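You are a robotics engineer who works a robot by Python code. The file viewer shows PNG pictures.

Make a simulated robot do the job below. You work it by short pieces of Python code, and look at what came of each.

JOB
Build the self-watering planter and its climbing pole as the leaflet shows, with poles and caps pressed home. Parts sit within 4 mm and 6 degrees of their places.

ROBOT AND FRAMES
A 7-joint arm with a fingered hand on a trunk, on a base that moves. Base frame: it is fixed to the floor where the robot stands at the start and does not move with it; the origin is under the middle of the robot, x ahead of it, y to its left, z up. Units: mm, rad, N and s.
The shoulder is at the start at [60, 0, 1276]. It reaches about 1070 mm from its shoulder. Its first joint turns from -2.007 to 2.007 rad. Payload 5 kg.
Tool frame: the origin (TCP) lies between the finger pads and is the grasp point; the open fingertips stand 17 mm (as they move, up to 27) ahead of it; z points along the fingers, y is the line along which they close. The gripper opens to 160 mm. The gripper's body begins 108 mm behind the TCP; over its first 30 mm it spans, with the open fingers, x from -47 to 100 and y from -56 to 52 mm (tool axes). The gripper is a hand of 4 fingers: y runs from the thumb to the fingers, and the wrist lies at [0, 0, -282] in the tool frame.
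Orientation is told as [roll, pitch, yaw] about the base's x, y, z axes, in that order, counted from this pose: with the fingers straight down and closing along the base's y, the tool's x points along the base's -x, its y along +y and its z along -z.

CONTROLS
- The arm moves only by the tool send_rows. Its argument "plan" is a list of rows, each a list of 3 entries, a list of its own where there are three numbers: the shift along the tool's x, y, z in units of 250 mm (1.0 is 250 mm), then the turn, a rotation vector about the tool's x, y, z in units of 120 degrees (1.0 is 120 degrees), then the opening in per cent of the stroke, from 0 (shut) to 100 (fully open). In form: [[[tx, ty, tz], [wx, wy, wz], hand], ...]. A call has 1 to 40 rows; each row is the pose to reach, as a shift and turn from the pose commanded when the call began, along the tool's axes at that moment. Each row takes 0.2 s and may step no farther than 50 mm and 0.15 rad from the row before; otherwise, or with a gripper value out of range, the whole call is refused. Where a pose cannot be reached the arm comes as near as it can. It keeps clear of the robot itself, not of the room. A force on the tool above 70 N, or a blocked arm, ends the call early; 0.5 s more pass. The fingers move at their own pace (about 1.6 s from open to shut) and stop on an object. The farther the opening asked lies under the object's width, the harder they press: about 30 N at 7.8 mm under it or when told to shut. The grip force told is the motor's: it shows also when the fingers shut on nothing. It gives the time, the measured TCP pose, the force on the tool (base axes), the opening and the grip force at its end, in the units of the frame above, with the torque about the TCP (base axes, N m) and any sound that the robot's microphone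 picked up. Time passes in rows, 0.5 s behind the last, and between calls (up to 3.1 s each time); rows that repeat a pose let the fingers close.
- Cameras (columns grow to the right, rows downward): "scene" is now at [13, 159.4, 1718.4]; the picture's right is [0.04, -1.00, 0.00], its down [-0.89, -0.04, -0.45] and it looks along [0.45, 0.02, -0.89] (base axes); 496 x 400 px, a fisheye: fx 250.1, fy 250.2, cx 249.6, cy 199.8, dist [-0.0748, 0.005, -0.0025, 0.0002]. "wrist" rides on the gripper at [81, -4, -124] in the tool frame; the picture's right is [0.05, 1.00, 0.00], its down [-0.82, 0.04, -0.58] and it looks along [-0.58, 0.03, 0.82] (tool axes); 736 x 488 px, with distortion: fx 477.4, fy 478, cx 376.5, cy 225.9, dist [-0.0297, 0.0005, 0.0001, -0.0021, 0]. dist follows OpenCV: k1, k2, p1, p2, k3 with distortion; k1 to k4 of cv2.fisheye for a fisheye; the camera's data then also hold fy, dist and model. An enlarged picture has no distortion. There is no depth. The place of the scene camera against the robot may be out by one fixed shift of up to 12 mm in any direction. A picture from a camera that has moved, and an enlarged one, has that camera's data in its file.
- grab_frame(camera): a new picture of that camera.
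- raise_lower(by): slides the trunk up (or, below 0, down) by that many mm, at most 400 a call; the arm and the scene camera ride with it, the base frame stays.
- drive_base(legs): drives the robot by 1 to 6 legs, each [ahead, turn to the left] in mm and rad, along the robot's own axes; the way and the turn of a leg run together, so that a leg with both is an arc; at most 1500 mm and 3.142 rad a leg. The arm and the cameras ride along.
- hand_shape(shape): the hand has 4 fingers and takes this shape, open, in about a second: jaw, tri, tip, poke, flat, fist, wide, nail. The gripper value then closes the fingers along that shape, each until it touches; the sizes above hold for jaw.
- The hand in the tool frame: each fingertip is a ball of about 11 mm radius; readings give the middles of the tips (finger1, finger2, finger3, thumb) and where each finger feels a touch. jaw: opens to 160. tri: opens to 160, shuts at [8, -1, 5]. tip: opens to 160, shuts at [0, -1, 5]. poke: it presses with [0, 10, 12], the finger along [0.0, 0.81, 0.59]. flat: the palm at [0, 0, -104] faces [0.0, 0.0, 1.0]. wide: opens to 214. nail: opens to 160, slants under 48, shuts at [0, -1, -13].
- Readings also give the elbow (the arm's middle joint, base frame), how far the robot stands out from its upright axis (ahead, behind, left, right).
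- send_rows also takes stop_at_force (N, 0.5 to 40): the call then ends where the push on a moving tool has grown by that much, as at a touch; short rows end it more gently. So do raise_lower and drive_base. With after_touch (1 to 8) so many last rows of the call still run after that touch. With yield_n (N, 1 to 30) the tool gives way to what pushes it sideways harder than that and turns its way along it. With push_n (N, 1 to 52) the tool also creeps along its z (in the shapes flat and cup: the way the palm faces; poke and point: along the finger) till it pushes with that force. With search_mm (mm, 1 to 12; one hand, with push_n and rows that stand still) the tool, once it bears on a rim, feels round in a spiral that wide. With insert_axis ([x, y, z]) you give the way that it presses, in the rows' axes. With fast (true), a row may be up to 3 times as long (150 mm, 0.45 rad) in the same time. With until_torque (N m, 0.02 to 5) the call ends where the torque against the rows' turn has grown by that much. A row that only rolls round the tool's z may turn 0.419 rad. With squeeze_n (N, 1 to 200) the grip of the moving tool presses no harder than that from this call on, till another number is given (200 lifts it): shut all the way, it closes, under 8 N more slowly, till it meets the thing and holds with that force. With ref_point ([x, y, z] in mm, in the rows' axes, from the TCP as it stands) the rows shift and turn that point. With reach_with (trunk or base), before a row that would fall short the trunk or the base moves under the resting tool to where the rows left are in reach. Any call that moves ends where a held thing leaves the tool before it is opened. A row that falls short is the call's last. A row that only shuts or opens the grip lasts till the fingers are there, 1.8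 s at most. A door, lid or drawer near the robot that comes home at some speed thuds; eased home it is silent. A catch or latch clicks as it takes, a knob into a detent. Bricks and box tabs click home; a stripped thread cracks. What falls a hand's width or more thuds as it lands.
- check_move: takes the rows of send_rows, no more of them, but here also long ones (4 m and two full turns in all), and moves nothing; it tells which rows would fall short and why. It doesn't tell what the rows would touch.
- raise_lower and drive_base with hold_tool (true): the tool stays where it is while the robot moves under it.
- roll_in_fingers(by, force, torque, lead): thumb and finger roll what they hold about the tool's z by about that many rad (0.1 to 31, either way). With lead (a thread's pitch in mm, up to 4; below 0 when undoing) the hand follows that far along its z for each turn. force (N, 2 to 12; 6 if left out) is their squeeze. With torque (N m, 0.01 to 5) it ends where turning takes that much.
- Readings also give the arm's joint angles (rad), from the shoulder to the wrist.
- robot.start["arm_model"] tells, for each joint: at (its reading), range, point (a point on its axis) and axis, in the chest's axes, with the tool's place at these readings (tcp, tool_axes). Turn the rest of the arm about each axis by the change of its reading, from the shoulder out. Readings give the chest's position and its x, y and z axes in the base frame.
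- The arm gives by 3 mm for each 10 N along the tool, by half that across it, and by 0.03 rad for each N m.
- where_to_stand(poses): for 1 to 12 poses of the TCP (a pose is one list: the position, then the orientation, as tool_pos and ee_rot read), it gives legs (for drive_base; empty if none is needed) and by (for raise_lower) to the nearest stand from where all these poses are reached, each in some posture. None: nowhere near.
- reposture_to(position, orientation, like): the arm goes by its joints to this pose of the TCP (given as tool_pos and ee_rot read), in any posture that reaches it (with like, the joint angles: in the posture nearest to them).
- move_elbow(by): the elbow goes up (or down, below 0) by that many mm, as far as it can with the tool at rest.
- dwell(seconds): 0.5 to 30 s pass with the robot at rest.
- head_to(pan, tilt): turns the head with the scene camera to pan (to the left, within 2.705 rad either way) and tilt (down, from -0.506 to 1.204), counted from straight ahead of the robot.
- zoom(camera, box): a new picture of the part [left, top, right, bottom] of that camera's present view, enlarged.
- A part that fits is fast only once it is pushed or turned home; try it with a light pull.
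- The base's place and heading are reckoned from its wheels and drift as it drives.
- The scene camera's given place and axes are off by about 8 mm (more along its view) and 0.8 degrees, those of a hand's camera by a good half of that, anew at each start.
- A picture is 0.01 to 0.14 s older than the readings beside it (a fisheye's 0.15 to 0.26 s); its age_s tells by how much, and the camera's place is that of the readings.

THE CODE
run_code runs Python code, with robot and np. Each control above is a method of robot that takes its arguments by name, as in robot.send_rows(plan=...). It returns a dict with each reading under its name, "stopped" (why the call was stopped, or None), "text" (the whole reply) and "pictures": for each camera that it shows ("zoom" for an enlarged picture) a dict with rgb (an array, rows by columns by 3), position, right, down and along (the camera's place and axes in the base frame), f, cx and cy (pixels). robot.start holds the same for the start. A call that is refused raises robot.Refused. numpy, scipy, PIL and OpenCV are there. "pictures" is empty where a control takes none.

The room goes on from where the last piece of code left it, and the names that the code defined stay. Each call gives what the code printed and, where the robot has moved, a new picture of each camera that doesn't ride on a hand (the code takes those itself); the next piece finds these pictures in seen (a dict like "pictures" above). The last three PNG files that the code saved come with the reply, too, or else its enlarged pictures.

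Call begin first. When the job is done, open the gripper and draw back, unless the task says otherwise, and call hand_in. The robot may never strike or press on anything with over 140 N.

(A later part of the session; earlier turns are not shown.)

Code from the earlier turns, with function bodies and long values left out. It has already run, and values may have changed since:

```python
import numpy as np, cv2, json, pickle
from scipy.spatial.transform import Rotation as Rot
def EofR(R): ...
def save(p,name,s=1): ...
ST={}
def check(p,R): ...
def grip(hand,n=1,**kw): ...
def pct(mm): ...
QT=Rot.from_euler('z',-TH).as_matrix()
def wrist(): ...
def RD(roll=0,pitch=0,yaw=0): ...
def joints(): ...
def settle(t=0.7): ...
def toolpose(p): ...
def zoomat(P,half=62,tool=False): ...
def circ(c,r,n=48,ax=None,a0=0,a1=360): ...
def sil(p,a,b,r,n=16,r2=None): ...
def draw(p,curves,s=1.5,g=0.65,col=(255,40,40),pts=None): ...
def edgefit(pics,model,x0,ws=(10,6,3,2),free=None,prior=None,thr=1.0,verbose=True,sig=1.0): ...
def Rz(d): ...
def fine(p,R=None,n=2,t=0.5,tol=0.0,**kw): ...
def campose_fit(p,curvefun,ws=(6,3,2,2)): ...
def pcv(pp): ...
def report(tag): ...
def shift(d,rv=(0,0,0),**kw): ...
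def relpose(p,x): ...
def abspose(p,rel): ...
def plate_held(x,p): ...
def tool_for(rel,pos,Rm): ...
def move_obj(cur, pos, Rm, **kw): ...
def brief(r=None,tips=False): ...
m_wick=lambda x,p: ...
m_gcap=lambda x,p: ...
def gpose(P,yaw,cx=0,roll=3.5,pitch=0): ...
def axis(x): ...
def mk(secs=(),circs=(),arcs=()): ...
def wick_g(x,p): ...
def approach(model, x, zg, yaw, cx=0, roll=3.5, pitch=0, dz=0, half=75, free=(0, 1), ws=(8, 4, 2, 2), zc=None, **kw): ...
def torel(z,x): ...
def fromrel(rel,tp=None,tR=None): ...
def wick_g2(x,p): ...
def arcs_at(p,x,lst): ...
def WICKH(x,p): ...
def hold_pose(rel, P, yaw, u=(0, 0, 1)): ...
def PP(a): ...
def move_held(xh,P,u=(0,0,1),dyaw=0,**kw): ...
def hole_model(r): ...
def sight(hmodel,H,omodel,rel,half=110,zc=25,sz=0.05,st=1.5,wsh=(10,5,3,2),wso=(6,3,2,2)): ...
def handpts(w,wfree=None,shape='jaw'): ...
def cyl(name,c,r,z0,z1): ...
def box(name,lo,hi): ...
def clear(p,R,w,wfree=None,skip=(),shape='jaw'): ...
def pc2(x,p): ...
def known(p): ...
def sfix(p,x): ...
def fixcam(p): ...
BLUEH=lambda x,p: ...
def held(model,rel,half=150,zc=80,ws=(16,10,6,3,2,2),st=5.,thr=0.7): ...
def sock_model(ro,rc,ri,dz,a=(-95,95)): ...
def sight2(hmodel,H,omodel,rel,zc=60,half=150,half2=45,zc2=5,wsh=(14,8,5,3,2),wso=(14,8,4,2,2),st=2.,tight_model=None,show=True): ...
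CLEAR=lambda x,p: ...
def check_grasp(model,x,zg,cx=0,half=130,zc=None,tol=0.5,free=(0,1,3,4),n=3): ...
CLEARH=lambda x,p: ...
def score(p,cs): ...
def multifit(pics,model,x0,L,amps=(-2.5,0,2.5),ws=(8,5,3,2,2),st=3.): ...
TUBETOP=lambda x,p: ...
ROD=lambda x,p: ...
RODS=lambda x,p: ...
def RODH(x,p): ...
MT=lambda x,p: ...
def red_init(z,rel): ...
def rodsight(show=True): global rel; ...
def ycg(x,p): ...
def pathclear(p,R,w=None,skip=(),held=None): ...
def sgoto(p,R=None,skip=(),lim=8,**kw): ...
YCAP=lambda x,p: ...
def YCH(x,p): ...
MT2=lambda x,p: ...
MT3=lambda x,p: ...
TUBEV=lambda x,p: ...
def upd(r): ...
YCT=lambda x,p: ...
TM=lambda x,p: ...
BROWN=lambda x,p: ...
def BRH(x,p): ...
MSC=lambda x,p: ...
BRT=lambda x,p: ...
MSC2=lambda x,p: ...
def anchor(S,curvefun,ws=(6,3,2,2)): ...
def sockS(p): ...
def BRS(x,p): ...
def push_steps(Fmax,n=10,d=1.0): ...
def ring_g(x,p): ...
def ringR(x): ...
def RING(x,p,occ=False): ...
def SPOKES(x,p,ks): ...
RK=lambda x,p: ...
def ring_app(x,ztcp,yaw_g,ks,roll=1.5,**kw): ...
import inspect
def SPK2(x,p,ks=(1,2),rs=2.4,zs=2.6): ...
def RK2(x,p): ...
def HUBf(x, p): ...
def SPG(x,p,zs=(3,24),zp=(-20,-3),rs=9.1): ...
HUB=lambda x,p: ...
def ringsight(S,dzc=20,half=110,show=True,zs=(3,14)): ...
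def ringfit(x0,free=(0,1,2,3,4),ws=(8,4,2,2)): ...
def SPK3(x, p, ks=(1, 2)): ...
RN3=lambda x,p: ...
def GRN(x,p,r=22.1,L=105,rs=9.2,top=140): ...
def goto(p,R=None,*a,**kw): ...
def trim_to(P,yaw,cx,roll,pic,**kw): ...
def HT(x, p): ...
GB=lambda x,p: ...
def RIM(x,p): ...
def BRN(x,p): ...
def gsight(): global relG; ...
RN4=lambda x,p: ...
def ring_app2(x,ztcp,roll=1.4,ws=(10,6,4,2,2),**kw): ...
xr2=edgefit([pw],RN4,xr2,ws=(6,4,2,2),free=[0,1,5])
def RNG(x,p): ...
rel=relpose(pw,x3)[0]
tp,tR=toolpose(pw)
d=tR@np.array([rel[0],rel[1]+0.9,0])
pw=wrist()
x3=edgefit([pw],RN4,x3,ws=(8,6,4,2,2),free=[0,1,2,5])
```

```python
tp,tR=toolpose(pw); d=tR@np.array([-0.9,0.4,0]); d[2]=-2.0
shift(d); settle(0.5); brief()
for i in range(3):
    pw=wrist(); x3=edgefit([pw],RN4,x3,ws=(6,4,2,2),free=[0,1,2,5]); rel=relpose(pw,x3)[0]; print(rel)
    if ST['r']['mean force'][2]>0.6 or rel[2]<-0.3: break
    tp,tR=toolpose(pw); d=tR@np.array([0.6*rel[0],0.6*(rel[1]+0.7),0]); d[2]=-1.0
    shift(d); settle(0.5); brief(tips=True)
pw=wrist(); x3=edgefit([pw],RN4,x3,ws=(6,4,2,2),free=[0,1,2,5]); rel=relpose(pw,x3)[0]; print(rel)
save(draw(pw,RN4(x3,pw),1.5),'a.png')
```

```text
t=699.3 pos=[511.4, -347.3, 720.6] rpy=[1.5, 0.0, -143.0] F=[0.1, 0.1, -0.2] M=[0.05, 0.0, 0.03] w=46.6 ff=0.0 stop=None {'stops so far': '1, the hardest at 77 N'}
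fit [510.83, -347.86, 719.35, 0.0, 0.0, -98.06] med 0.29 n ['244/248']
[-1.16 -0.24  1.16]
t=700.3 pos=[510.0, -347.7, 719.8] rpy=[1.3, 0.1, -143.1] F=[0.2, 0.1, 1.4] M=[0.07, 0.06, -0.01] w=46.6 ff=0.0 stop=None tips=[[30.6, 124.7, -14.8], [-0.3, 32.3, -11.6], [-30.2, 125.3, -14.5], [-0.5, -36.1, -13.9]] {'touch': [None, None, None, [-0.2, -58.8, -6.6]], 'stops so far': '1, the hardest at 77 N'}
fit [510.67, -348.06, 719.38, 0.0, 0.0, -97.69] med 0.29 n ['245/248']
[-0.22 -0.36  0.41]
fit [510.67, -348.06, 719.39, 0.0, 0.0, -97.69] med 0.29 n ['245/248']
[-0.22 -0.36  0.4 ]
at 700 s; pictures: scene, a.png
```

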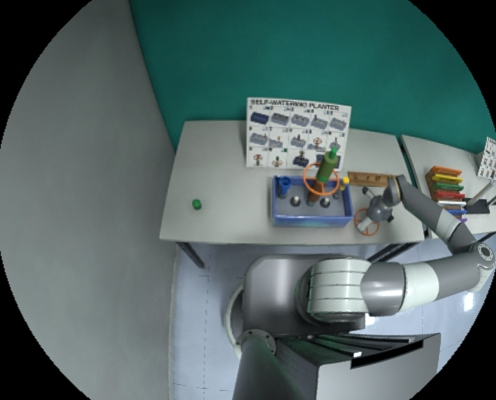

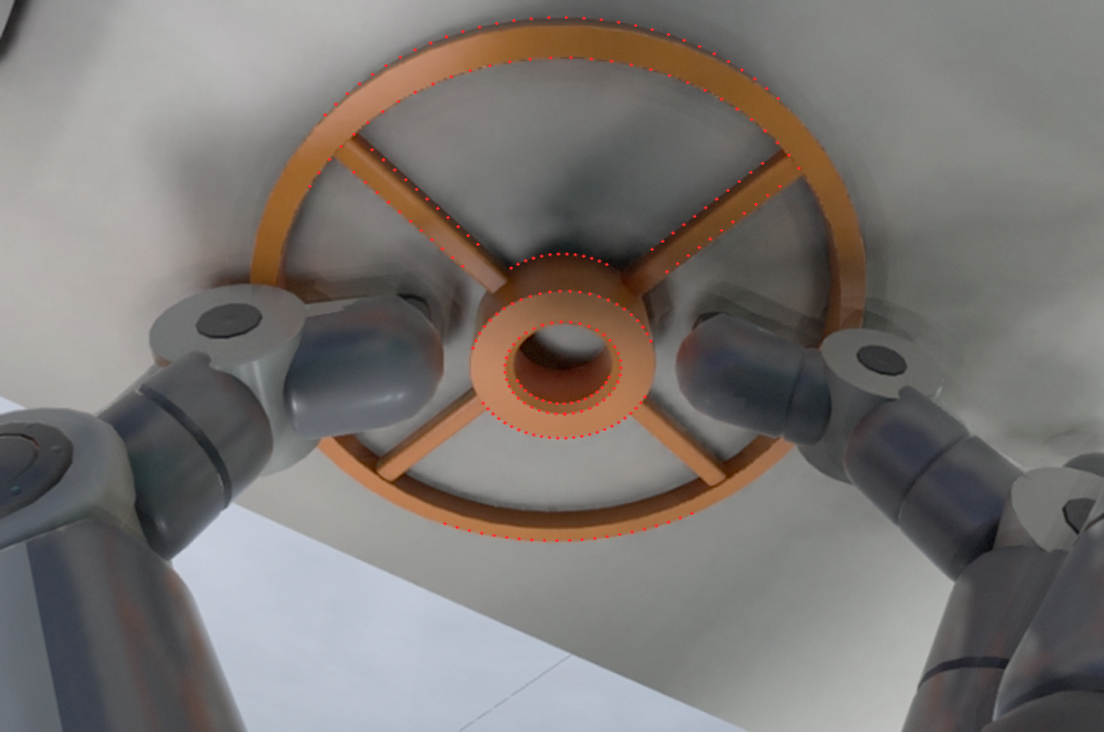

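```python
r=robot.send_rows(plan=[[[0,0,0],[0,0,0],pct(20)]]*5,squeeze_n=5,push_n=3); upd(r); ST['hand']=pct(20); settle(0.6); brief(tips=True)
pw=wrist(); x3=edgefit([pw],RN4,x3,ws=(6,4,2,2),free=[0,1,2,5]); relR=relpose(pw,x3); print(relR[0])
goto(ST['p']+[0,0,8],ST['R'],step=4,quiet=True); settle(0.6); brief(tips=True)
pw=wrist(); xx=edgefit([pw],RN4,abspose(pw,relR),ws=(6,4,2,2)); print(relpose(pw,xx)[0])
settle(3); brief(tips=True)
pw=wrist(); xx=edgefit([pw],RN4,xx,ws=(6,4,2,2)); relR=relpose(pw,xx); print(relR[0])
save(draw(pw,RN4(xx,pw),1.5),'a.png')
```

```text
t=703.3 pos=[513.2, -350.3, 721.9] rpy=[2.7, 0.2, -143.1] F=[1.8, -2.8, 4.9] M=[-0.45, -0.37, -0.05] w=31.2 ff=5.6 stop=None tips=[[29.6, 107.3, -1.7], [0.0, 25.8, -11.8], [-29.5, 107.6, -1.8], [0.7, -27.8, -13.8]] {'touch': [[30.1, 105.4, 7.1], [0.3, 17.1, -11.9], [-30.1, 107.2, 6.8], [0.3, -17.3, -14.7]], 'stops so far': '1, the hardest at 77 N'}
fit [512.41, -349.44, 720.25, 0.0, 0.0, -98.26] med 0.89 n ['176/248']
[-0.48 -1.99  1.4 ]
t=704.8 pos=[511.5, -347.5, 728.2] rpy=[1.6, -0.1, -143.0] F=[0.3, -0.1, 0.3] M=[-0.02, -0.09, 0.01] w=31.2 ff=5.3 stop=None tips=[[30.6, 101.1, 0.7], [0.0, 25.8, -11.8], [-29.7, 103.0, 0.7], [0.7, -27.8, -13.8]] {'touch': [[31.0, 101.3, 11.0], [-0.5, 17.1, -12.0], None, [0.3, -17.1, -13.7]], 'stops so far': '1, the hardest at 77 N'}
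fit [511.52, -347.35, 726.73, -0.0, 0.4, -97.22] med 0.22 n ['232/248']
[-0.21 -0.44  1.16]
t=707.8 pos=[511.5, -347.5, 728.2] rpy=[1.6, -0.1, -143.0] F=[0.2, -0.3, 0.4] M=[-0.03, -0.04, 0.01] w=31.2 ff=5.3 stop=None tips=[[30.6, 101.1, 0.7], [0.0, 25.8, -11.8], [-29.7, 103.0, 0.7], [0.7, -27.8, -13.8]] {'touch': [[29.4, 100.7, 11.1], [0.5, 16.9, -11.5], None, [0.6, -17.7, -14.4]], 'stops so far': '1, the hardest at 77 N'}
fit [511.51, -347.29, 726.69, -0.02, 0.37, -97.2] med 0.22 n ['233/248']
[-0.21 -0.44  1.15]
at 708 s; pictures: scene, a.png
```

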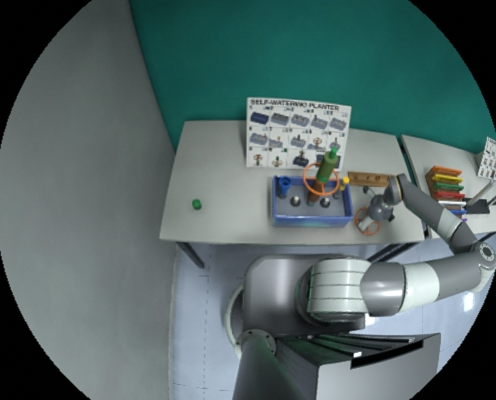

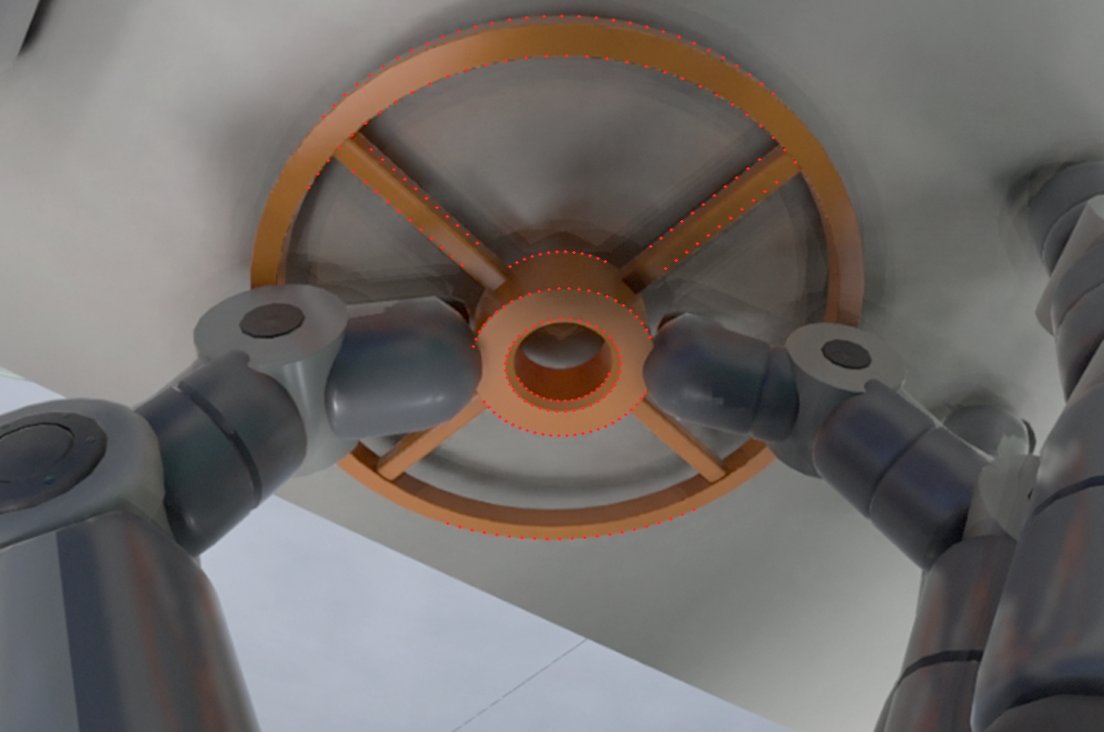

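```python
goto(ST['p']+[0,0,25],ST['R'],step=8,quiet=True); settle(1.5); brief(tips=True)
pw=wrist(); xx=edgefit([pw],RN4,abspose(pw,relR),ws=(6,4,2,2)); print(relpose(pw,xx)[0])
assert relpose(pw,xx)[0][2]<2.2
goto([511,-350,850],ST['R'],step=15,quiet=True); settle(1.0); brief(tips=True)
pw=wrist(); xx=edgefit([pw],RN4,abspose(pw,relR),ws=(6,4,2,2)); relR=relpose(pw,xx); print(relR[0])
save(draw(pw,RN4(xx,pw),1.5),'a.png')
```

```text
t=710.4 pos=[511.5, -348.5, 753.5] rpy=[1.5, 0.1, -143.0] F=[0.0, -0.2, -0.3] M=[0.02, 0.02, -0.01] w=31.1 ff=4.8 stop=None tips=[[30.5, 100.5, 2.0], [0.0, 25.8, -11.8], [-29.6, 102.2, 1.0], [0.7, -27.8, -13.8]] {'touch': [None, [0.8, 17.5, -12.0], None, [-0.3, -18.1, -13.6]], 'stops so far': '1, the hardest at 77 N'}
fit [511.16, -347.92, 751.97, -0.05, 0.31, -97.98] med 0.26 n ['242/248']
[-0.14 -0.39  1.04]
t=713.3 pos=[511.7, -349.9, 848.8] rpy=[1.5, -0.1, -143.0] F=[0.1, 0.2, -0.0] M=[-0.01, -0.02, -0.01] w=31.1 ff=5.1 stop=None tips=[[30.5, 100.5, 2.0], [0.0, 25.8, -11.8], [-29.6, 100.2, 2.2], [0.7, -27.8, -13.8]] {'touch': [None, [-0.1, 16.7, -12.0], None, [-0.2, -17.3, -13.3]], 'stops so far': '1, the hardest at 77 N'}
fit [511.85, -349.99, 848.07, -1.16, -0.6, -98.19] med 0.24 n ['238/248']
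[-0.17 -0.08  1.3 ]
at 713 s; pictures: scene, a.png
```

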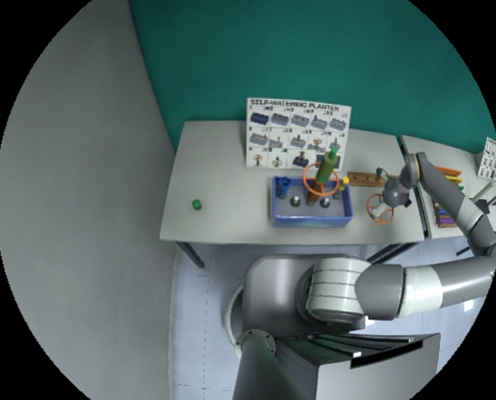

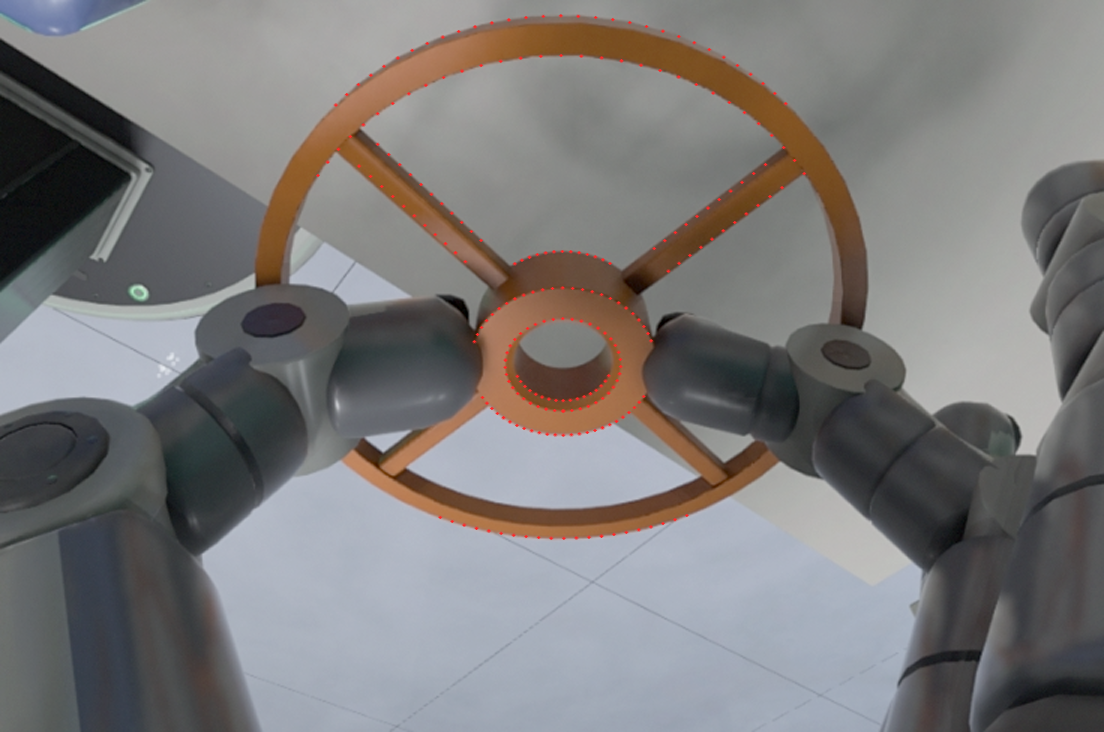

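```python
pT,RT=tool_for(relR,[570,-91.8,1120],Rz(-89.5)); print(pT,np.degrees(EofR(RT)),check(pT,RT)[:30])
goto([570,-300,1128],RT,step=18,quiet=True); joints()
goto(pT,RT,step=18,quiet=True); settle(0.7); brief(tips=True); joints()
pw=wrist(); xx=edgefit([pw],RN4,abspose(pw,relR),ws=(6,4,2,2)); relR=relpose(pw,xx); print(relR[0])
S2=np.array([570,-92,1053.])
z,s,h=ringsight(S2,dzc=40,half=120,zs=(3,22))
```

```text
[ 570.13  -91.72 1121.3 ] [   1.85    1.24 -134.37] every row is in reach
fingerti
q [1.803, 0.841, 1.778, 1.899, -1.382, 1.77, 0.384] elbow [ 168. -327. 1412.] chest [ 133.5  -43.  1146.5]
t=720.5 pos=[568.1, -89.9, 1121.0] rpy=[1.5, 1.8, -134.1] F=[-0.0, 0.0, -0.3] M=[0.01, -0.04, 0.03] w=31.1 ff=4.9 stop=None tips=[[30.5, 100.5, 2.0], [0.0, 25.8, -11.8], [-29.6, 100.2, 2.2], [0.7, -27.8, -13.8]] {'touch': [None, [0.0, 17.5, -11.5], None, [0.1, -17.5, -12.8]], 'stops so far': '1, the hardest at 77 N'}
q [1.585, 0.777, 1.958, 2.135, -1.234, 1.649, 0.918] elbow [ 227. -305. 1436.] chest [ 133.5  -43.1 1146.9]
fit [568.96, -90.11, 1119.69, 0.13, -1.92, -89.01] med 0.25 n ['239/248']
[-0.24 -0.02  1.41]
fit [569.0, -91.95, 1053.0] med 0.51 n ['88/92']
fit [568.96, -90.22, 1119.69, 0.13, -1.92, -89.01] med 0.22 n ['116/121']
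 hub-spigot [-0.04  1.73 66.69] in tool [ 1.21 -1.24  0.01] rel [-0.31  0.06  1.41]
at 721 s; pictures: scene, a.png
```

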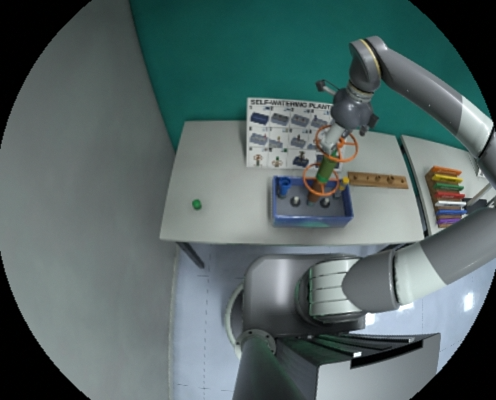

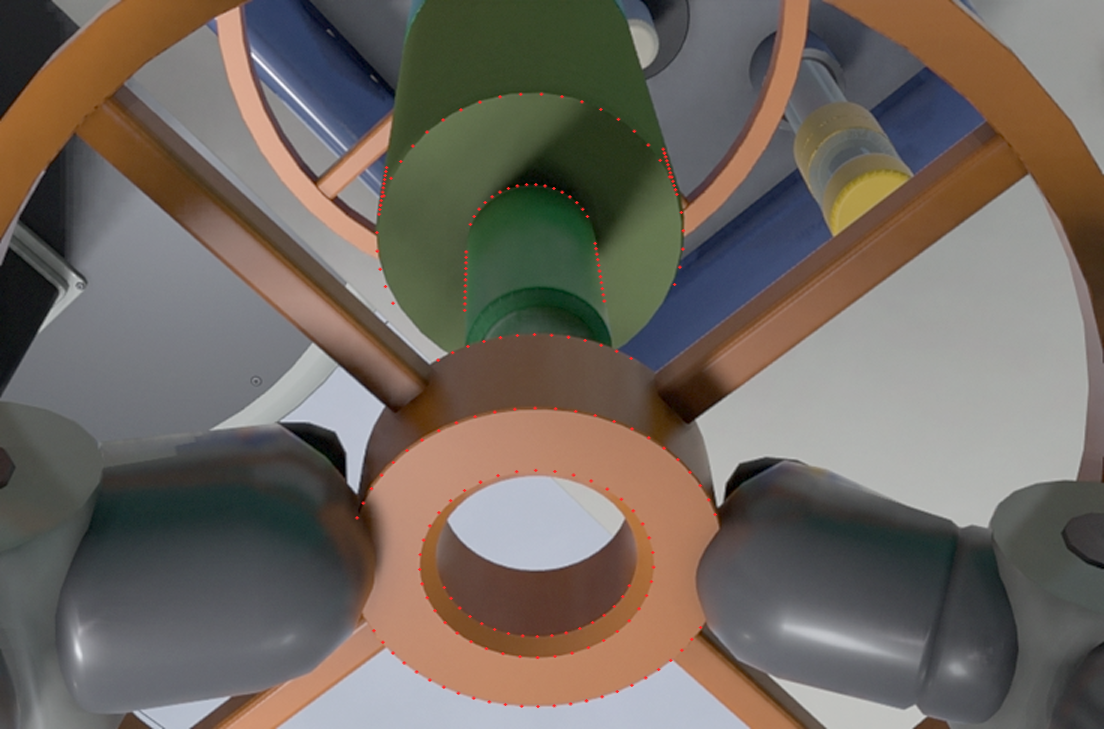

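```python
r=move_obj(h,[s[0],s[1],1096],Rz(-89.5),step=8,stop_at_force=3); settle(0.6); brief()
pw=wrist(); xx=edgefit([pw],RN4,abspose(pw,relR),ws=(6,4,2,2)); relR=relpose(pw,xx); print(relR[0])
z,s,h=ringsight(s,dzc=32,half=115)
```

```text
t=722.5 pos=[568.7, -92.1, 1097.0] rpy=[0.1, 2.9, -134.5] F=[-0.1, -0.3, -0.2] M=[0.01, 0.01, 0.03] w=31.1 ff=5.4 stop=None {'stops so far': '1, the hardest at 77 N'}
fit [569.35, -92.26, 1096.09, 1.88, -1.65, -89.48] med 0.22 n ['230/248']
[-0.24 -0.02  1.44]
fit [568.7, -92.22, 1053.0] med 0.64 n ['78/92']
fit [569.35, -92.39, 1096.09, 1.88, -1.65, -89.48] med 0.23 n ['116/121']
 hub-spigot [ 0.65 -0.17 43.09] in tool [0.33 0.58 0.02] rel [-0.34  0.07  1.43]
at 722 s; pictures: scene, a.png
```

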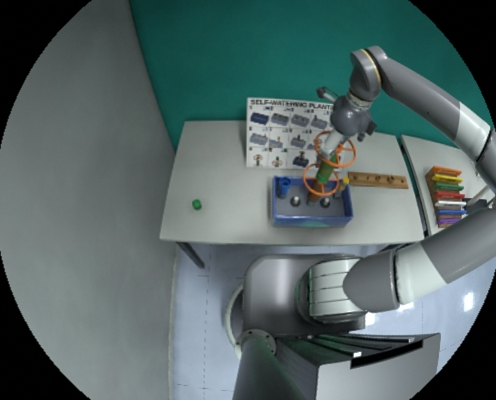

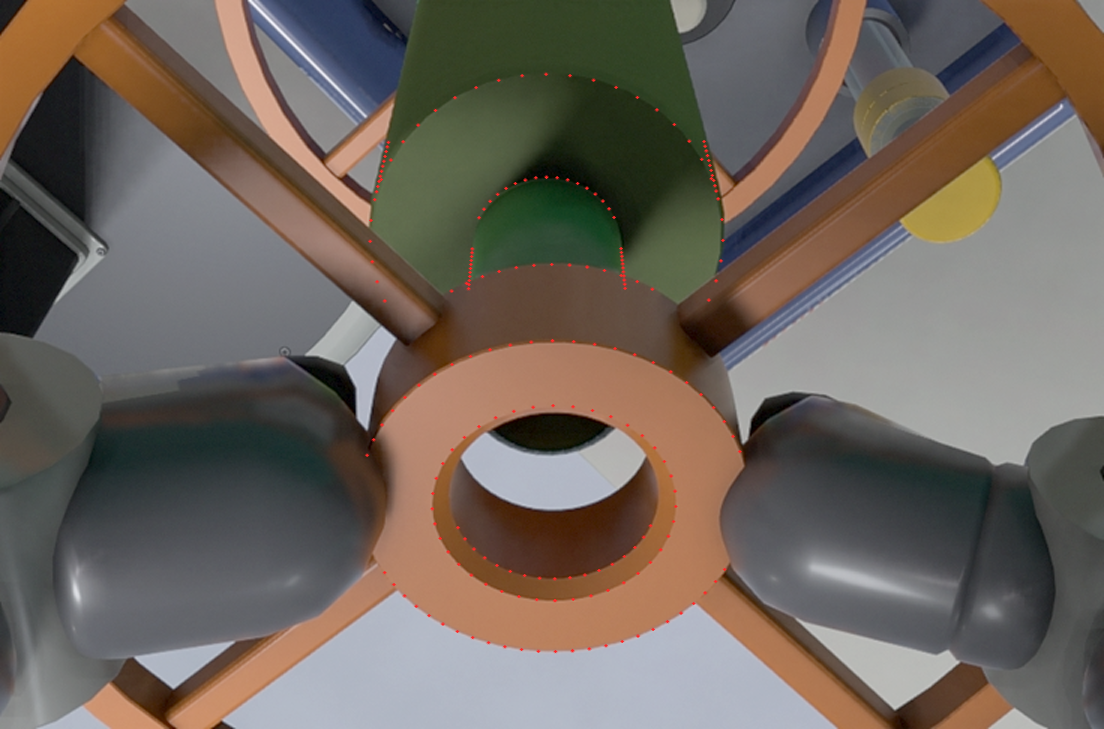

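```python
t=np.array([0,0,0,2.,-1,-89.5]); print(ringR(t)[:,2], Rot.from_euler('xyz',t[3:],degrees=True).as_matrix()[:,2])
Rtrue=ringR(xx)
def ringR(x): return Rot.from_euler('xyz',x[3:6],degrees=True).as_matrix()
xx=np.r_[xx[:3],Rot.from_matrix(Rtrue).as_euler('xyz',degrees=True)]
xx=edgefit([pw],RN4,xx,ws=(4,2,2)); relR=relpose(pw,xx); print(relR, ringR(xx)[:,2])
print(np.degrees(EofR(tool_for(relR,[0,0,0],Rz(-89.5))[1])))
```

```text
[-0.02 -0.03  1.  ] [-0.04  0.02  1.  ]
fit [569.36, -92.26, 1096.1, 1.67, 1.86, -89.43] med 0.22 n ['230/248']
(array([-0.24, -0.02,  1.43]), array([[-0.71,  0.71,  0.01],
       [ 0.71,  0.71,  0.  ],
       [-0.  ,  0.01, -1.  ]])) [-0.03 -0.03  1.  ]
[   0.23    0.39 -134.53]
at 722 s; pictures: none, as the robot has not moved
```

```python
h=np.r_[h[:3],xx[3:]]
r=move_obj(h,[s[0],s[1],1093],Rz(-89.5),step=3,stop_at_force=2.5); settle(0.6); brief()
pw=wrist(); xx=edgefit([pw],RN4,abspose(pw,relR),ws=(6,4,2,2)); relR=relpose(pw,xx); print(relR[0])
z,s,h=ringsight(s,dzc=32,half=115,zs=(3,10))
```

```text
t=723.8 pos=[568.0, -91.0, 1093.3] rpy=[0.4, 0.6, -134.9] F=[0.2, -0.0, -0.1] M=[0.0, -0.03, 0.03] w=31.1 ff=5.3 stop=None {'stops so far': '1, the hardest at 77 N'}
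fit [568.38, -91.12, 1092.19, 0.42, 0.0, -89.76] med 0.27 n ['237/248']
[-0.17  0.01  1.35]
fit [568.88, -91.01, 1053.0] med 0.6 n ['85/92']
fit [568.36, -91.24, 1092.19, 0.42, 0.0, -89.76] med 0.28 n ['116/121']
 hub-spigot [-0.52 -0.23 39.19] in tool [-0.53 -0.21 -0.01] rel [-0.26  0.08  1.35]
at 724 s; pictures: scene, a.png
```

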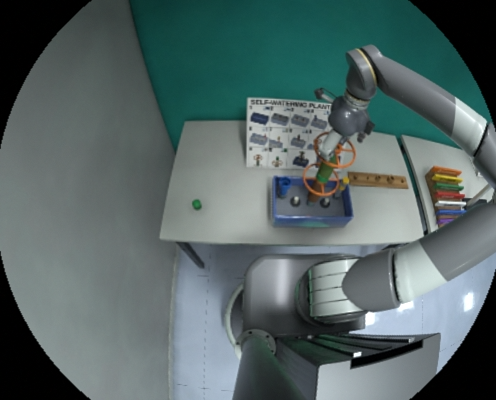

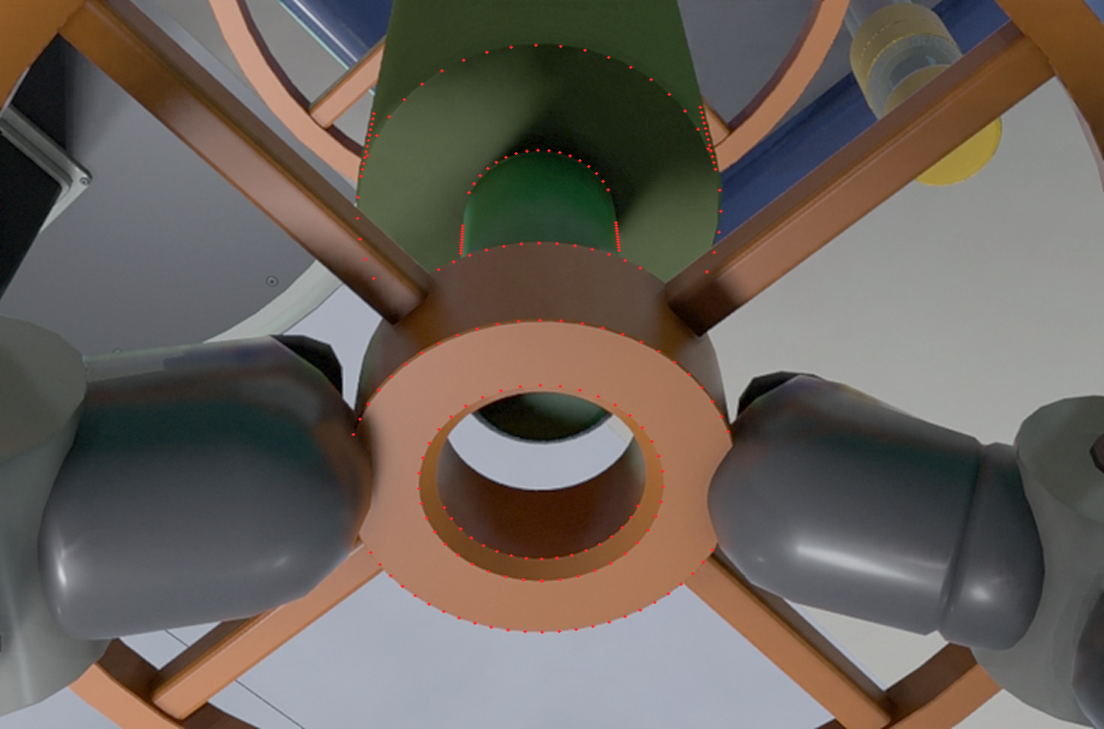

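```python
shift([0.7,0,-1.5]); settle(0.5); z,s,h=ringsight(s,dzc=32,half=115,zs=(3,9),show=False)
d=s[:2]+[0.25,-0.3]-h[:2]; print(d)
r=goto(ST['p']+[d[0]*0.8,d[1]*0.8,-14],ST['R'],step=2,quiet=True,stop_at_force=2.0); brief(); settle(0.5); brief(tips=True)
pw=wrist(); xx=edgefit([pw],RN4,abspose(pw,relR),ws=(10,6,4,2,2)); print(relpose(pw,xx)[0], ringR(xx)[:,2].round(3))
save(draw(pw,RN4(xx,pw),1.5),'a.png')
```

```text
fit [569.51, -91.05, 1053.0] med 0.6 n ['89/92']
fit [569.96, -91.29, 1090.67, 0.4, 0.0, -89.79] med 0.29 n ['120/121']
 hub-spigot [ 0.45 -0.24 37.67] in tool [0.15 0.49 0.01] rel [-0.25  0.09  1.35]
[-0.2  -0.06]
t=726.7 pos=[568.9, -92.9, 1078.9] rpy=[0.4, 0.6, -134.9] F=[0.8, -0.2, 0.1] M=[0.03, -0.02, 0.0] w=29.7 ff=5.1 stop=None {'stops so far': '1, the hardest at 77 N'}
t=727.2 pos=[568.8, -93.0, 1079.0] rpy=[0.4, 0.6, -134.9] F=[0.3, 0.8, 0.2] M=[-0.01, 0.01, 0.03] w=29.7 ff=5.2 stop=None tips=[[30.5, 100.5, 2.0], [0.5, 25.5, -10.7], [-29.6, 100.2, 2.2], [-0.4, -26.9, -14.1]] {'touch': [None, [-0.3, 17.7, -12.0], None, [-0.5, -16.9, -13.3]], 'stops so far': '1, the hardest at 77 N'}
fit [569.81, -91.79, 1077.27, 0.66, 4.31, -89.88] med 0.31 n ['240/248']
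[ 0.79 -0.28  1.71] [-0.01 -0.07  1.  ]
at 727 s; pictures: scene, a.png
```

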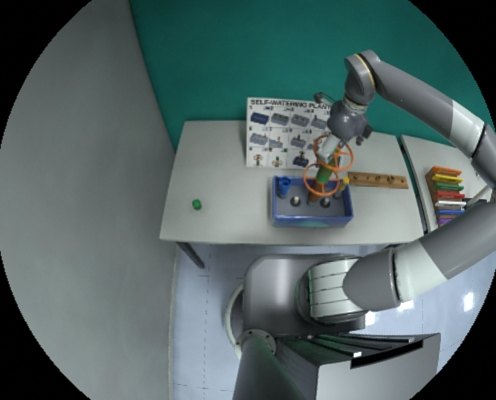

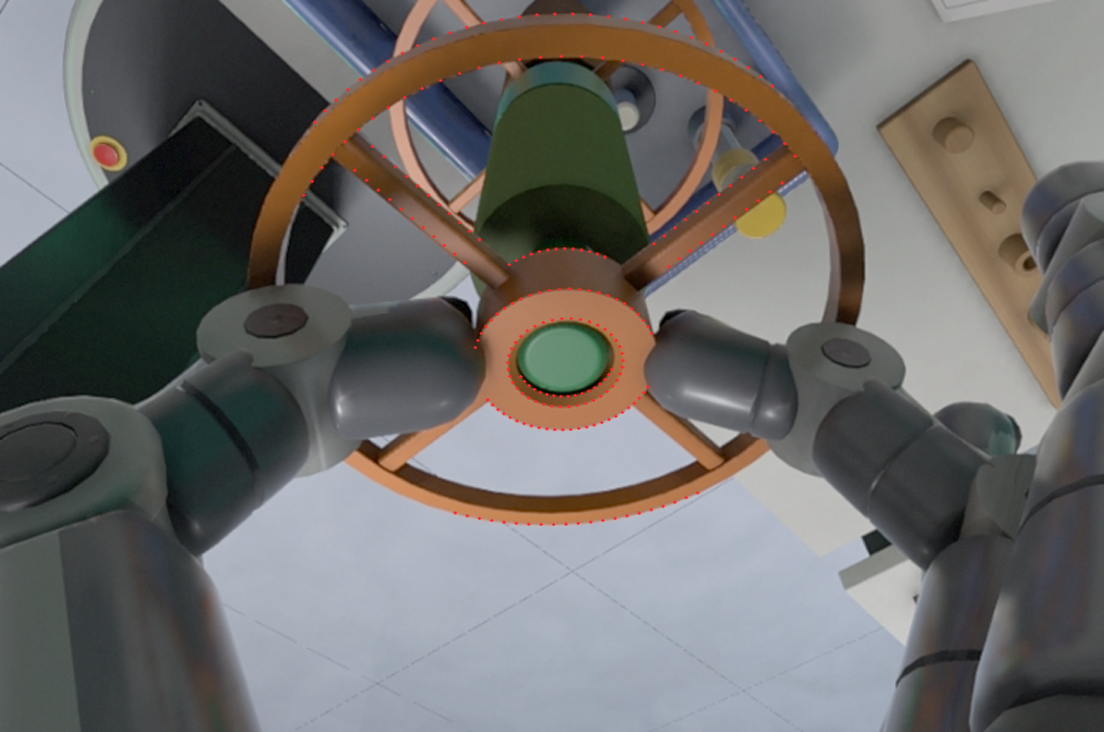

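```python
for i,dz in enumerate((4,6,6,5)):
    a=ringR(xx)[:,2]; F=QT@np.array(ST['r']['mean force'])
    d=np.clip(-a[:2]*11+0.3*F[:2],-1.2,1.2)
    r=goto(ST['p']+[d[0],d[1],-dz],ST['R'],step=2,quiet=True,stop_at_force=2.5); settle(0.5); brief()
    pw=wrist(); xx=edgefit([pw],RN3,abspose(pw,(relR[0],Rot.from_matrix([relR[1],relpose(pw,xx)[1]]).mean().as_matrix())),ws=(10,6,4,2,2)); print('  ',relpose(pw,xx)[0], ringR(xx)[:,2].round(3))
    if r['stopped']: break
save(draw(pw,RN3(xx,pw),1.5),'a.png')
```

```text
t=728.6 pos=[567.9, -91.1, 1076.0] rpy=[0.4, 0.6, -134.9] F=[0.3, 0.2, -0.1] M=[0.02, 0.0, -0.02] w=30.0 ff=5.6 stop=None {'stops so far': '1, the hardest at 77 N'}
fit [569.1, -91.35, 1074.38, 0.33, 1.74, -89.77] med 0.26 n ['164/177']
   [ 0.17 -0.46  1.15] [-0.01 -0.03  1.  ]
t=730.2 pos=[570.1, -90.5, 1069.3] rpy=[0.5, 0.6, -134.7] F=[0.3, 0.2, -0.8] M=[-0.01, 0.0, -0.02] w=30.1 ff=4.9 stop=None {'stops so far': '1, the hardest at 77 N'}
fit [569.9, -90.41, 1067.65, 0.59, 1.88, -89.9] med 0.32 n ['166/177']
   [ 0.27 -0.41  1.17] [-0.01 -0.03  1.  ]
t=731.9 pos=[568.7, -90.3, 1063.0] rpy=[0.5, 0.6, -134.7] F=[0.3, -0.7, 0.0] M=[-0.0, -0.01, 0.02] w=30.1 ff=5.0 stop=None {'stops so far': '1, the hardest at 77 N'}
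fit [569.94, -90.7, 1060.99, 3.13, 1.77, -88.39] med 0.46 n ['150/177']
   [ 0.5  -0.01  1.98] [-0.05 -0.03  1.  ]
t=733.3 pos=[569.2, -90.6, 1056.8] rpy=[0.5, 0.6, -134.7] F=[-0.2, 0.1, -0.4] M=[0.03, 0.01, 0.01] w=30.1 ff=5.2 stop=None {'stops so far': '1, the hardest at 77 N'}
fit [569.53, -90.08, 1054.16, 1.89, 3.41, -89.41] med 0.38 n ['156/177']
   [ 0.51 -0.46  2.41] [-0.03 -0.06  1.  ]
at 733 s; pictures: scene, a.png
```

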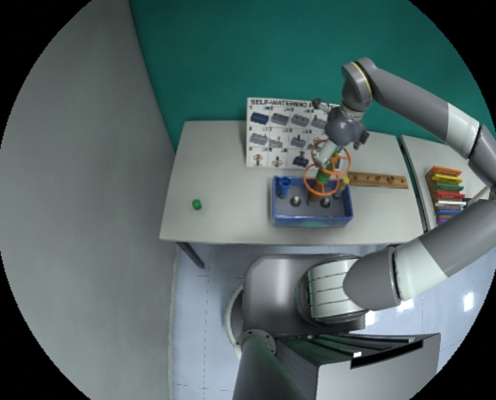

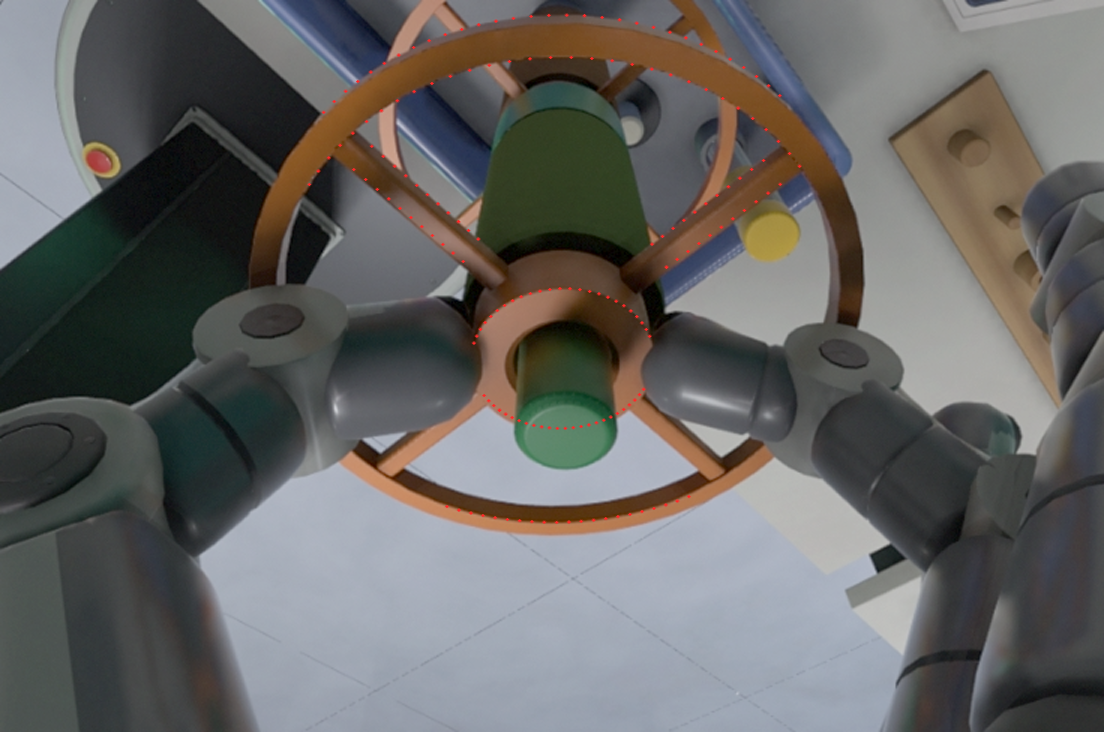

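```python
push_steps(0.8,n=6,d=1.0)
pw=wrist(); xx=edgefit([pw],RN3,abspose(pw,relR),ws=(6,4,2,2)); print('  ',relpose(pw,xx)[0], ringR(xx)[:,2].round(3))
save(draw(pw,RN3(xx,pw),1.5),'a.png')
```

```text
t=734.5 pos=[570.4, -90.7, 1057.4] rpy=[0.5, 0.6, -134.7] F=[-0.2, -0.2, -0.2] M=[-0.01, 0.0, -0.02] w=30.1 ff=4.9 stop=None {'stops so far': '1, the hardest at 77 N'}
t=735.2 pos=[570.5, -90.8, 1057.2] rpy=[0.5, 0.6, -134.7] F=[0.1, -0.4, -0.4] M=[-0.01, -0.01, 0.02] w=30.1 ff=5.3 stop=None {'stops so far': '1, the hardest at 77 N'}
t=736.3 pos=[569.8, -90.9, 1054.2] rpy=[0.5, 0.6, -134.7] F=[-0.1, -0.5, 2.3] M=[0.0, 0.0, -0.01] w=30.5 ff=5.0 stop=None {'stops so far': '1, the hardest at 77 N'}
fit [570.17, -90.5, 1052.28, 1.51, 1.7, -89.52] med 0.35 n ['152/177']
   [ 0.06 -0.4   1.81] [-0.03 -0.03  1.  ]
at 736 s; pictures: scene, a.png
```

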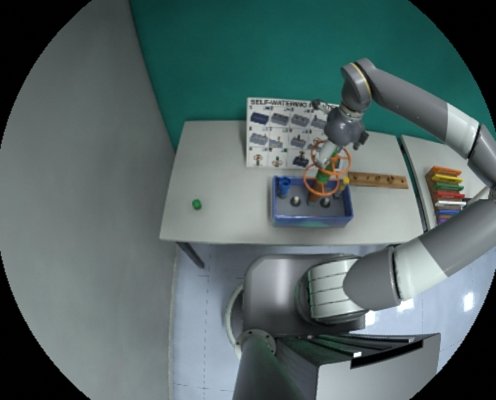

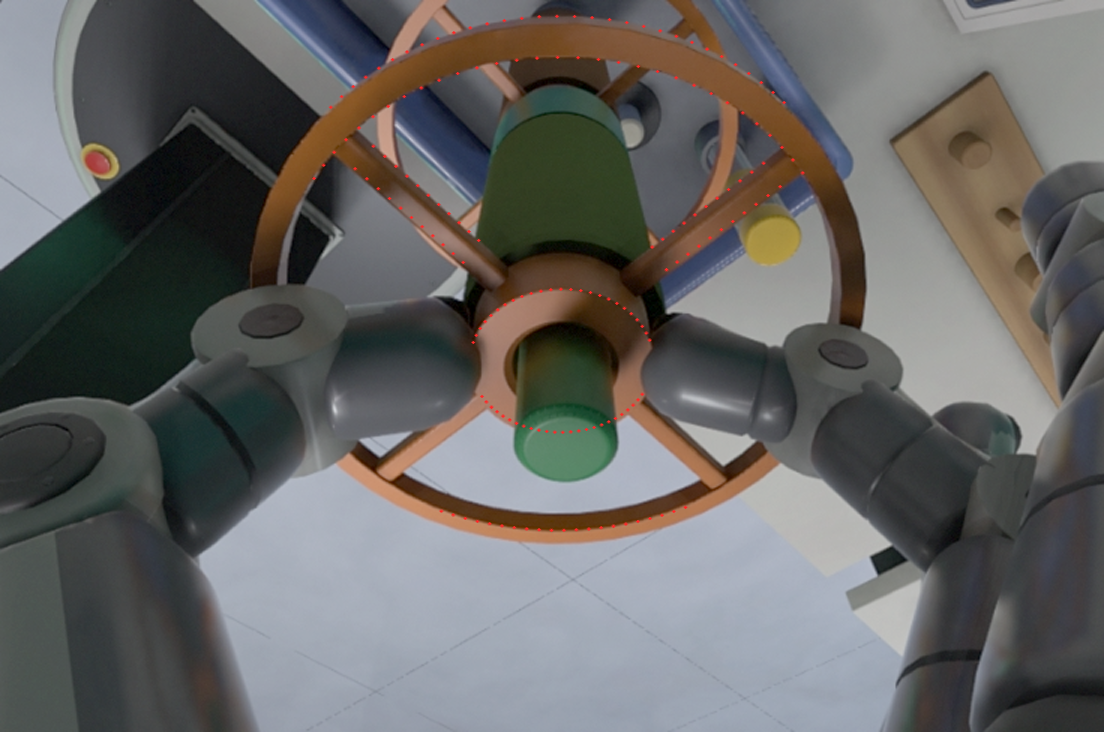

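```python
grip(pct(42),n=2); settle(0.5); brief(tips=True)
goto(ST['p']+[0,0,12],ST['R'],step=4,quiet=True); brief()
goto(ST['p']+[0,0,40],ST['R'],step=15,quiet=True); settle(0.5); brief()
pw=wrist(); XR2=edgefit([pw],RN3,np.r_[569.6,-91,1053,0,0,-89.5],ws=(6,4,2,2),free=[0,1,3,4,5])
save(draw(pw,RN3(XR2,pw),1.5),'a.png')
cyl('ring2',[569.6,-91],63,1052,1068)
goto(ST['p']+[0,0,50],ST['R'],step=25,quiet=True); brief(); joints()
```

```text
t=737.6 pos=[570.0, -90.9, 1053.7] rpy=[0.5, 0.6, -134.7] F=[-0.0, -0.2, 1.1] M=[-0.05, -0.03, -0.02] w=41.0 ff=0.1 stop=None tips=[[30.6, 117.2, -9.3], [0.9, 31.2, -11.8], [-29.8, 118.2, -10.1], [0.2, -34.1, -14.0]] {'stops so far': '1, the hardest at 77 N'}
t=738.1 pos=[569.2, -90.5, 1054.6] rpy=[0.5, 0.6, -134.7] F=[0.1, 0.0, 0.1] M=[0.03, 0.01, 0.0] w=41.0 ff=0.1 stop=None tips=[[29.8, 118.8, -10.0], [0.9, 31.2, -11.8], [-30.3, 119.6, -10.0], [0.2, -34.1, -14.0]] {'stops so far': '1, the hardest at 77 N'}
t=739.2 pos=[569.4, -90.6, 1066.3] rpy=[0.5, 0.6, -134.7] F=[-0.6, -0.0, -0.1] M=[-0.01, -0.01, 0.0] w=40.9 ff=0.1 stop=None {'stops so far': '1, the hardest at 77 N'}
t=740.8 pos=[569.7, -92.1, 1107.2] rpy=[0.5, 0.6, -134.7] F=[0.2, -0.2, -0.2] M=[0.0, 0.0, 0.05] w=40.9 ff=0.0 stop=None {'stops so far': '1, the hardest at 77 N'}
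fit [569.46, -91.25, 1053.0, -0.36, -0.22, -90.6] med 0.21 n ['133/177']
t=741.7 pos=[570.2, -91.1, 1155.8] rpy=[0.5, 0.7, -134.7] F=[1.1, -0.5, 0.4] M=[-0.01, 0.0, 0.0] w=40.8 ff=0.1 stop=None {'stops so far': '1, the hardest at 77 N'}
q [1.588, 0.733, 1.986, 2.044, -1.213, 1.758, 0.834] elbow [ 226. -292. 1445.] chest [ 133.5  -43.3 1146.8]
at 742 s; pictures: scene, a.png
```

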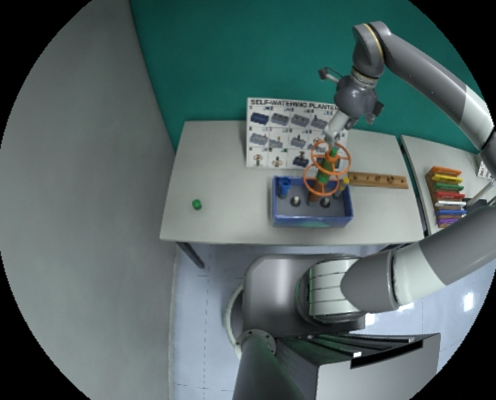

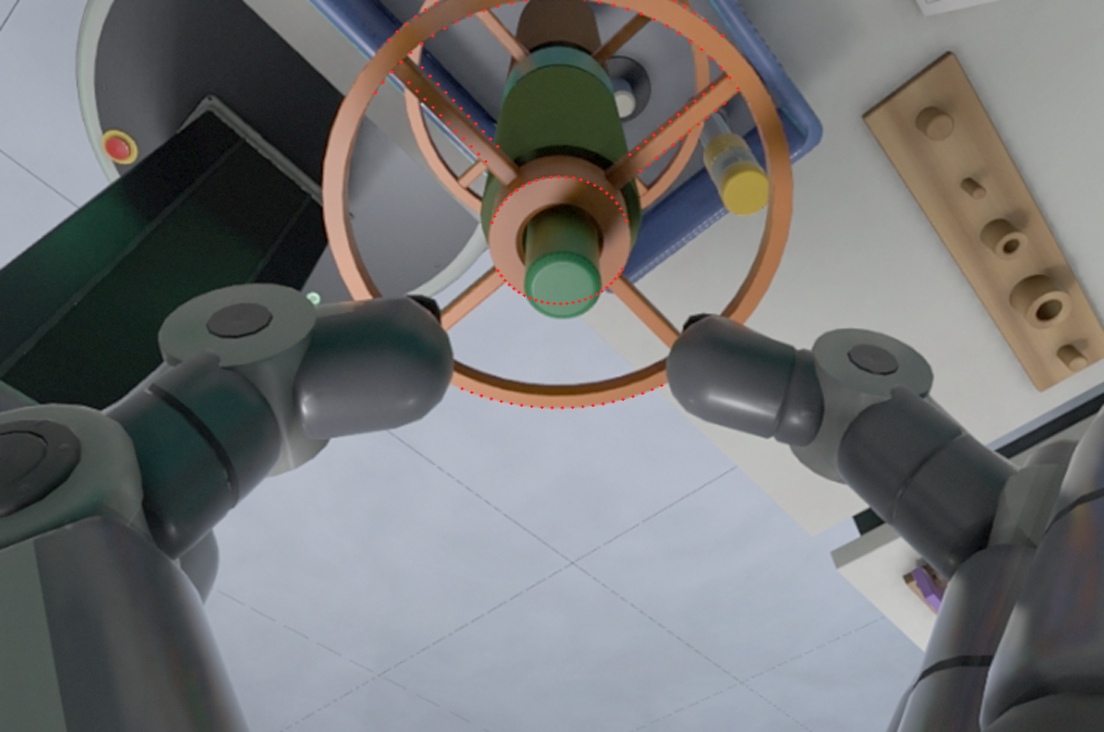

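```python
upd(robot.hand_shape(shape='jaw')); ST['hand']=100; grip(pct(56),n=3,squeeze_n=16); brief()
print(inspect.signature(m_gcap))
for P in ([560,120,1150],[560,345,1000],[560,345,830],[560,345,745]): print(P,check(P,RD(3.3,0,-50))[:40].replace('\n',' '))
sgoto([565,60,1160],RD(2,0,-90),quiet=True); joints()
sgoto([560,260,1120],RD(3.3,0,-55),quiet=True); joints()
p,R=gpose(np.array([560,344.8,950.]),-50,9,3.3); sgoto(p,R,quiet=True); joints()
```

```text
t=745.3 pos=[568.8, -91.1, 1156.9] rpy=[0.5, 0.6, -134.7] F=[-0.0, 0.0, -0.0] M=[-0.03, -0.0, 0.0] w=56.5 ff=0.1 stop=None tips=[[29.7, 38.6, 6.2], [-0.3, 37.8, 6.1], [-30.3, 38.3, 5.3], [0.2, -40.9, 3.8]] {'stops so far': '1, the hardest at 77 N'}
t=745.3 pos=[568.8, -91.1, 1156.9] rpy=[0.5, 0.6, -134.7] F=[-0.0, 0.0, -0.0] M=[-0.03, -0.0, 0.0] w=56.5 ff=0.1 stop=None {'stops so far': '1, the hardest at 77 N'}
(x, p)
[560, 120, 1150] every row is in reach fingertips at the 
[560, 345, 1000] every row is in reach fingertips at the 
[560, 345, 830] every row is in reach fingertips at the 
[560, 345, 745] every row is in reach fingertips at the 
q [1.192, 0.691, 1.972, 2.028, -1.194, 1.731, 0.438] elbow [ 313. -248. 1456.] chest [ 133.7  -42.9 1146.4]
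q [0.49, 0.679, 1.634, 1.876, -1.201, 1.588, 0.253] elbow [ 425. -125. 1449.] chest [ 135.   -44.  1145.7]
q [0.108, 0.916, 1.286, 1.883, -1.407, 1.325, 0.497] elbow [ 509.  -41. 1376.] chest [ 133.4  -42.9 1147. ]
at 751 s; pictures: scene
```

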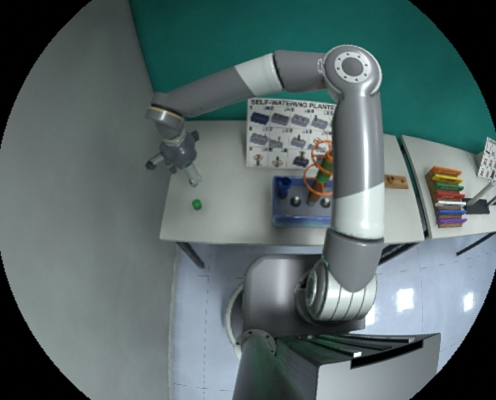

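```python
upd(robot.move_elbow(by=40)); brief(); joints()
p,R=gpose(np.array([560,344.8,815.]),-50,9,3.3); sgoto(p,R,step=25,quiet=True); settle(0.6); brief(); joints()
def CAP(x,p,r=16.8,L=29.8):
    a=axis(x); c=np.array(x[:3])
    return sil(p,c+2*a,c+(L-2)*a,r,n=12)+arcs_at(p,x,[(0,r,-80,80),(L,r,-85,85)])
XC=np.array([560,344.8,720.2,0,0])
z=zoomat([560,344.8,740],60); save(draw(z,CAP(XC,z),1.5),'a.png')
```

```text
t=751.5 pos=[563.0, 338.6, 955.4] rpy=[3.6, -0.1, -49.7] F=[-0.1, 0.3, 0.1] M=[-0.02, -0.05, 0.04] w=56.3 ff=0.1 stop=None {'stops so far': '1, the hardest at 77 N'}
q [0.047, 0.785, 1.145, 1.885, -1.21, 1.182, 0.454] elbow [ 481.  -21. 1410.] chest [ 133.   -42.4 1146.9]
t=753.7 pos=[569.4, 338.1, 818.9] rpy=[3.3, -0.1, -49.8] F=[-0.4, 0.3, 0.1] M=[0.03, 0.01, 0.01] w=56.3 ff=0.1 stop=None {'stops so far': '1, the hardest at 77 N'}
q [-0.086, 0.984, 0.925, 1.892, -1.384, 0.965, 0.668] elbow [ 526.   18. 1343.] chest [ 134.4  -44.  1148. ]
at 754 s; pictures: scene, a.png
```

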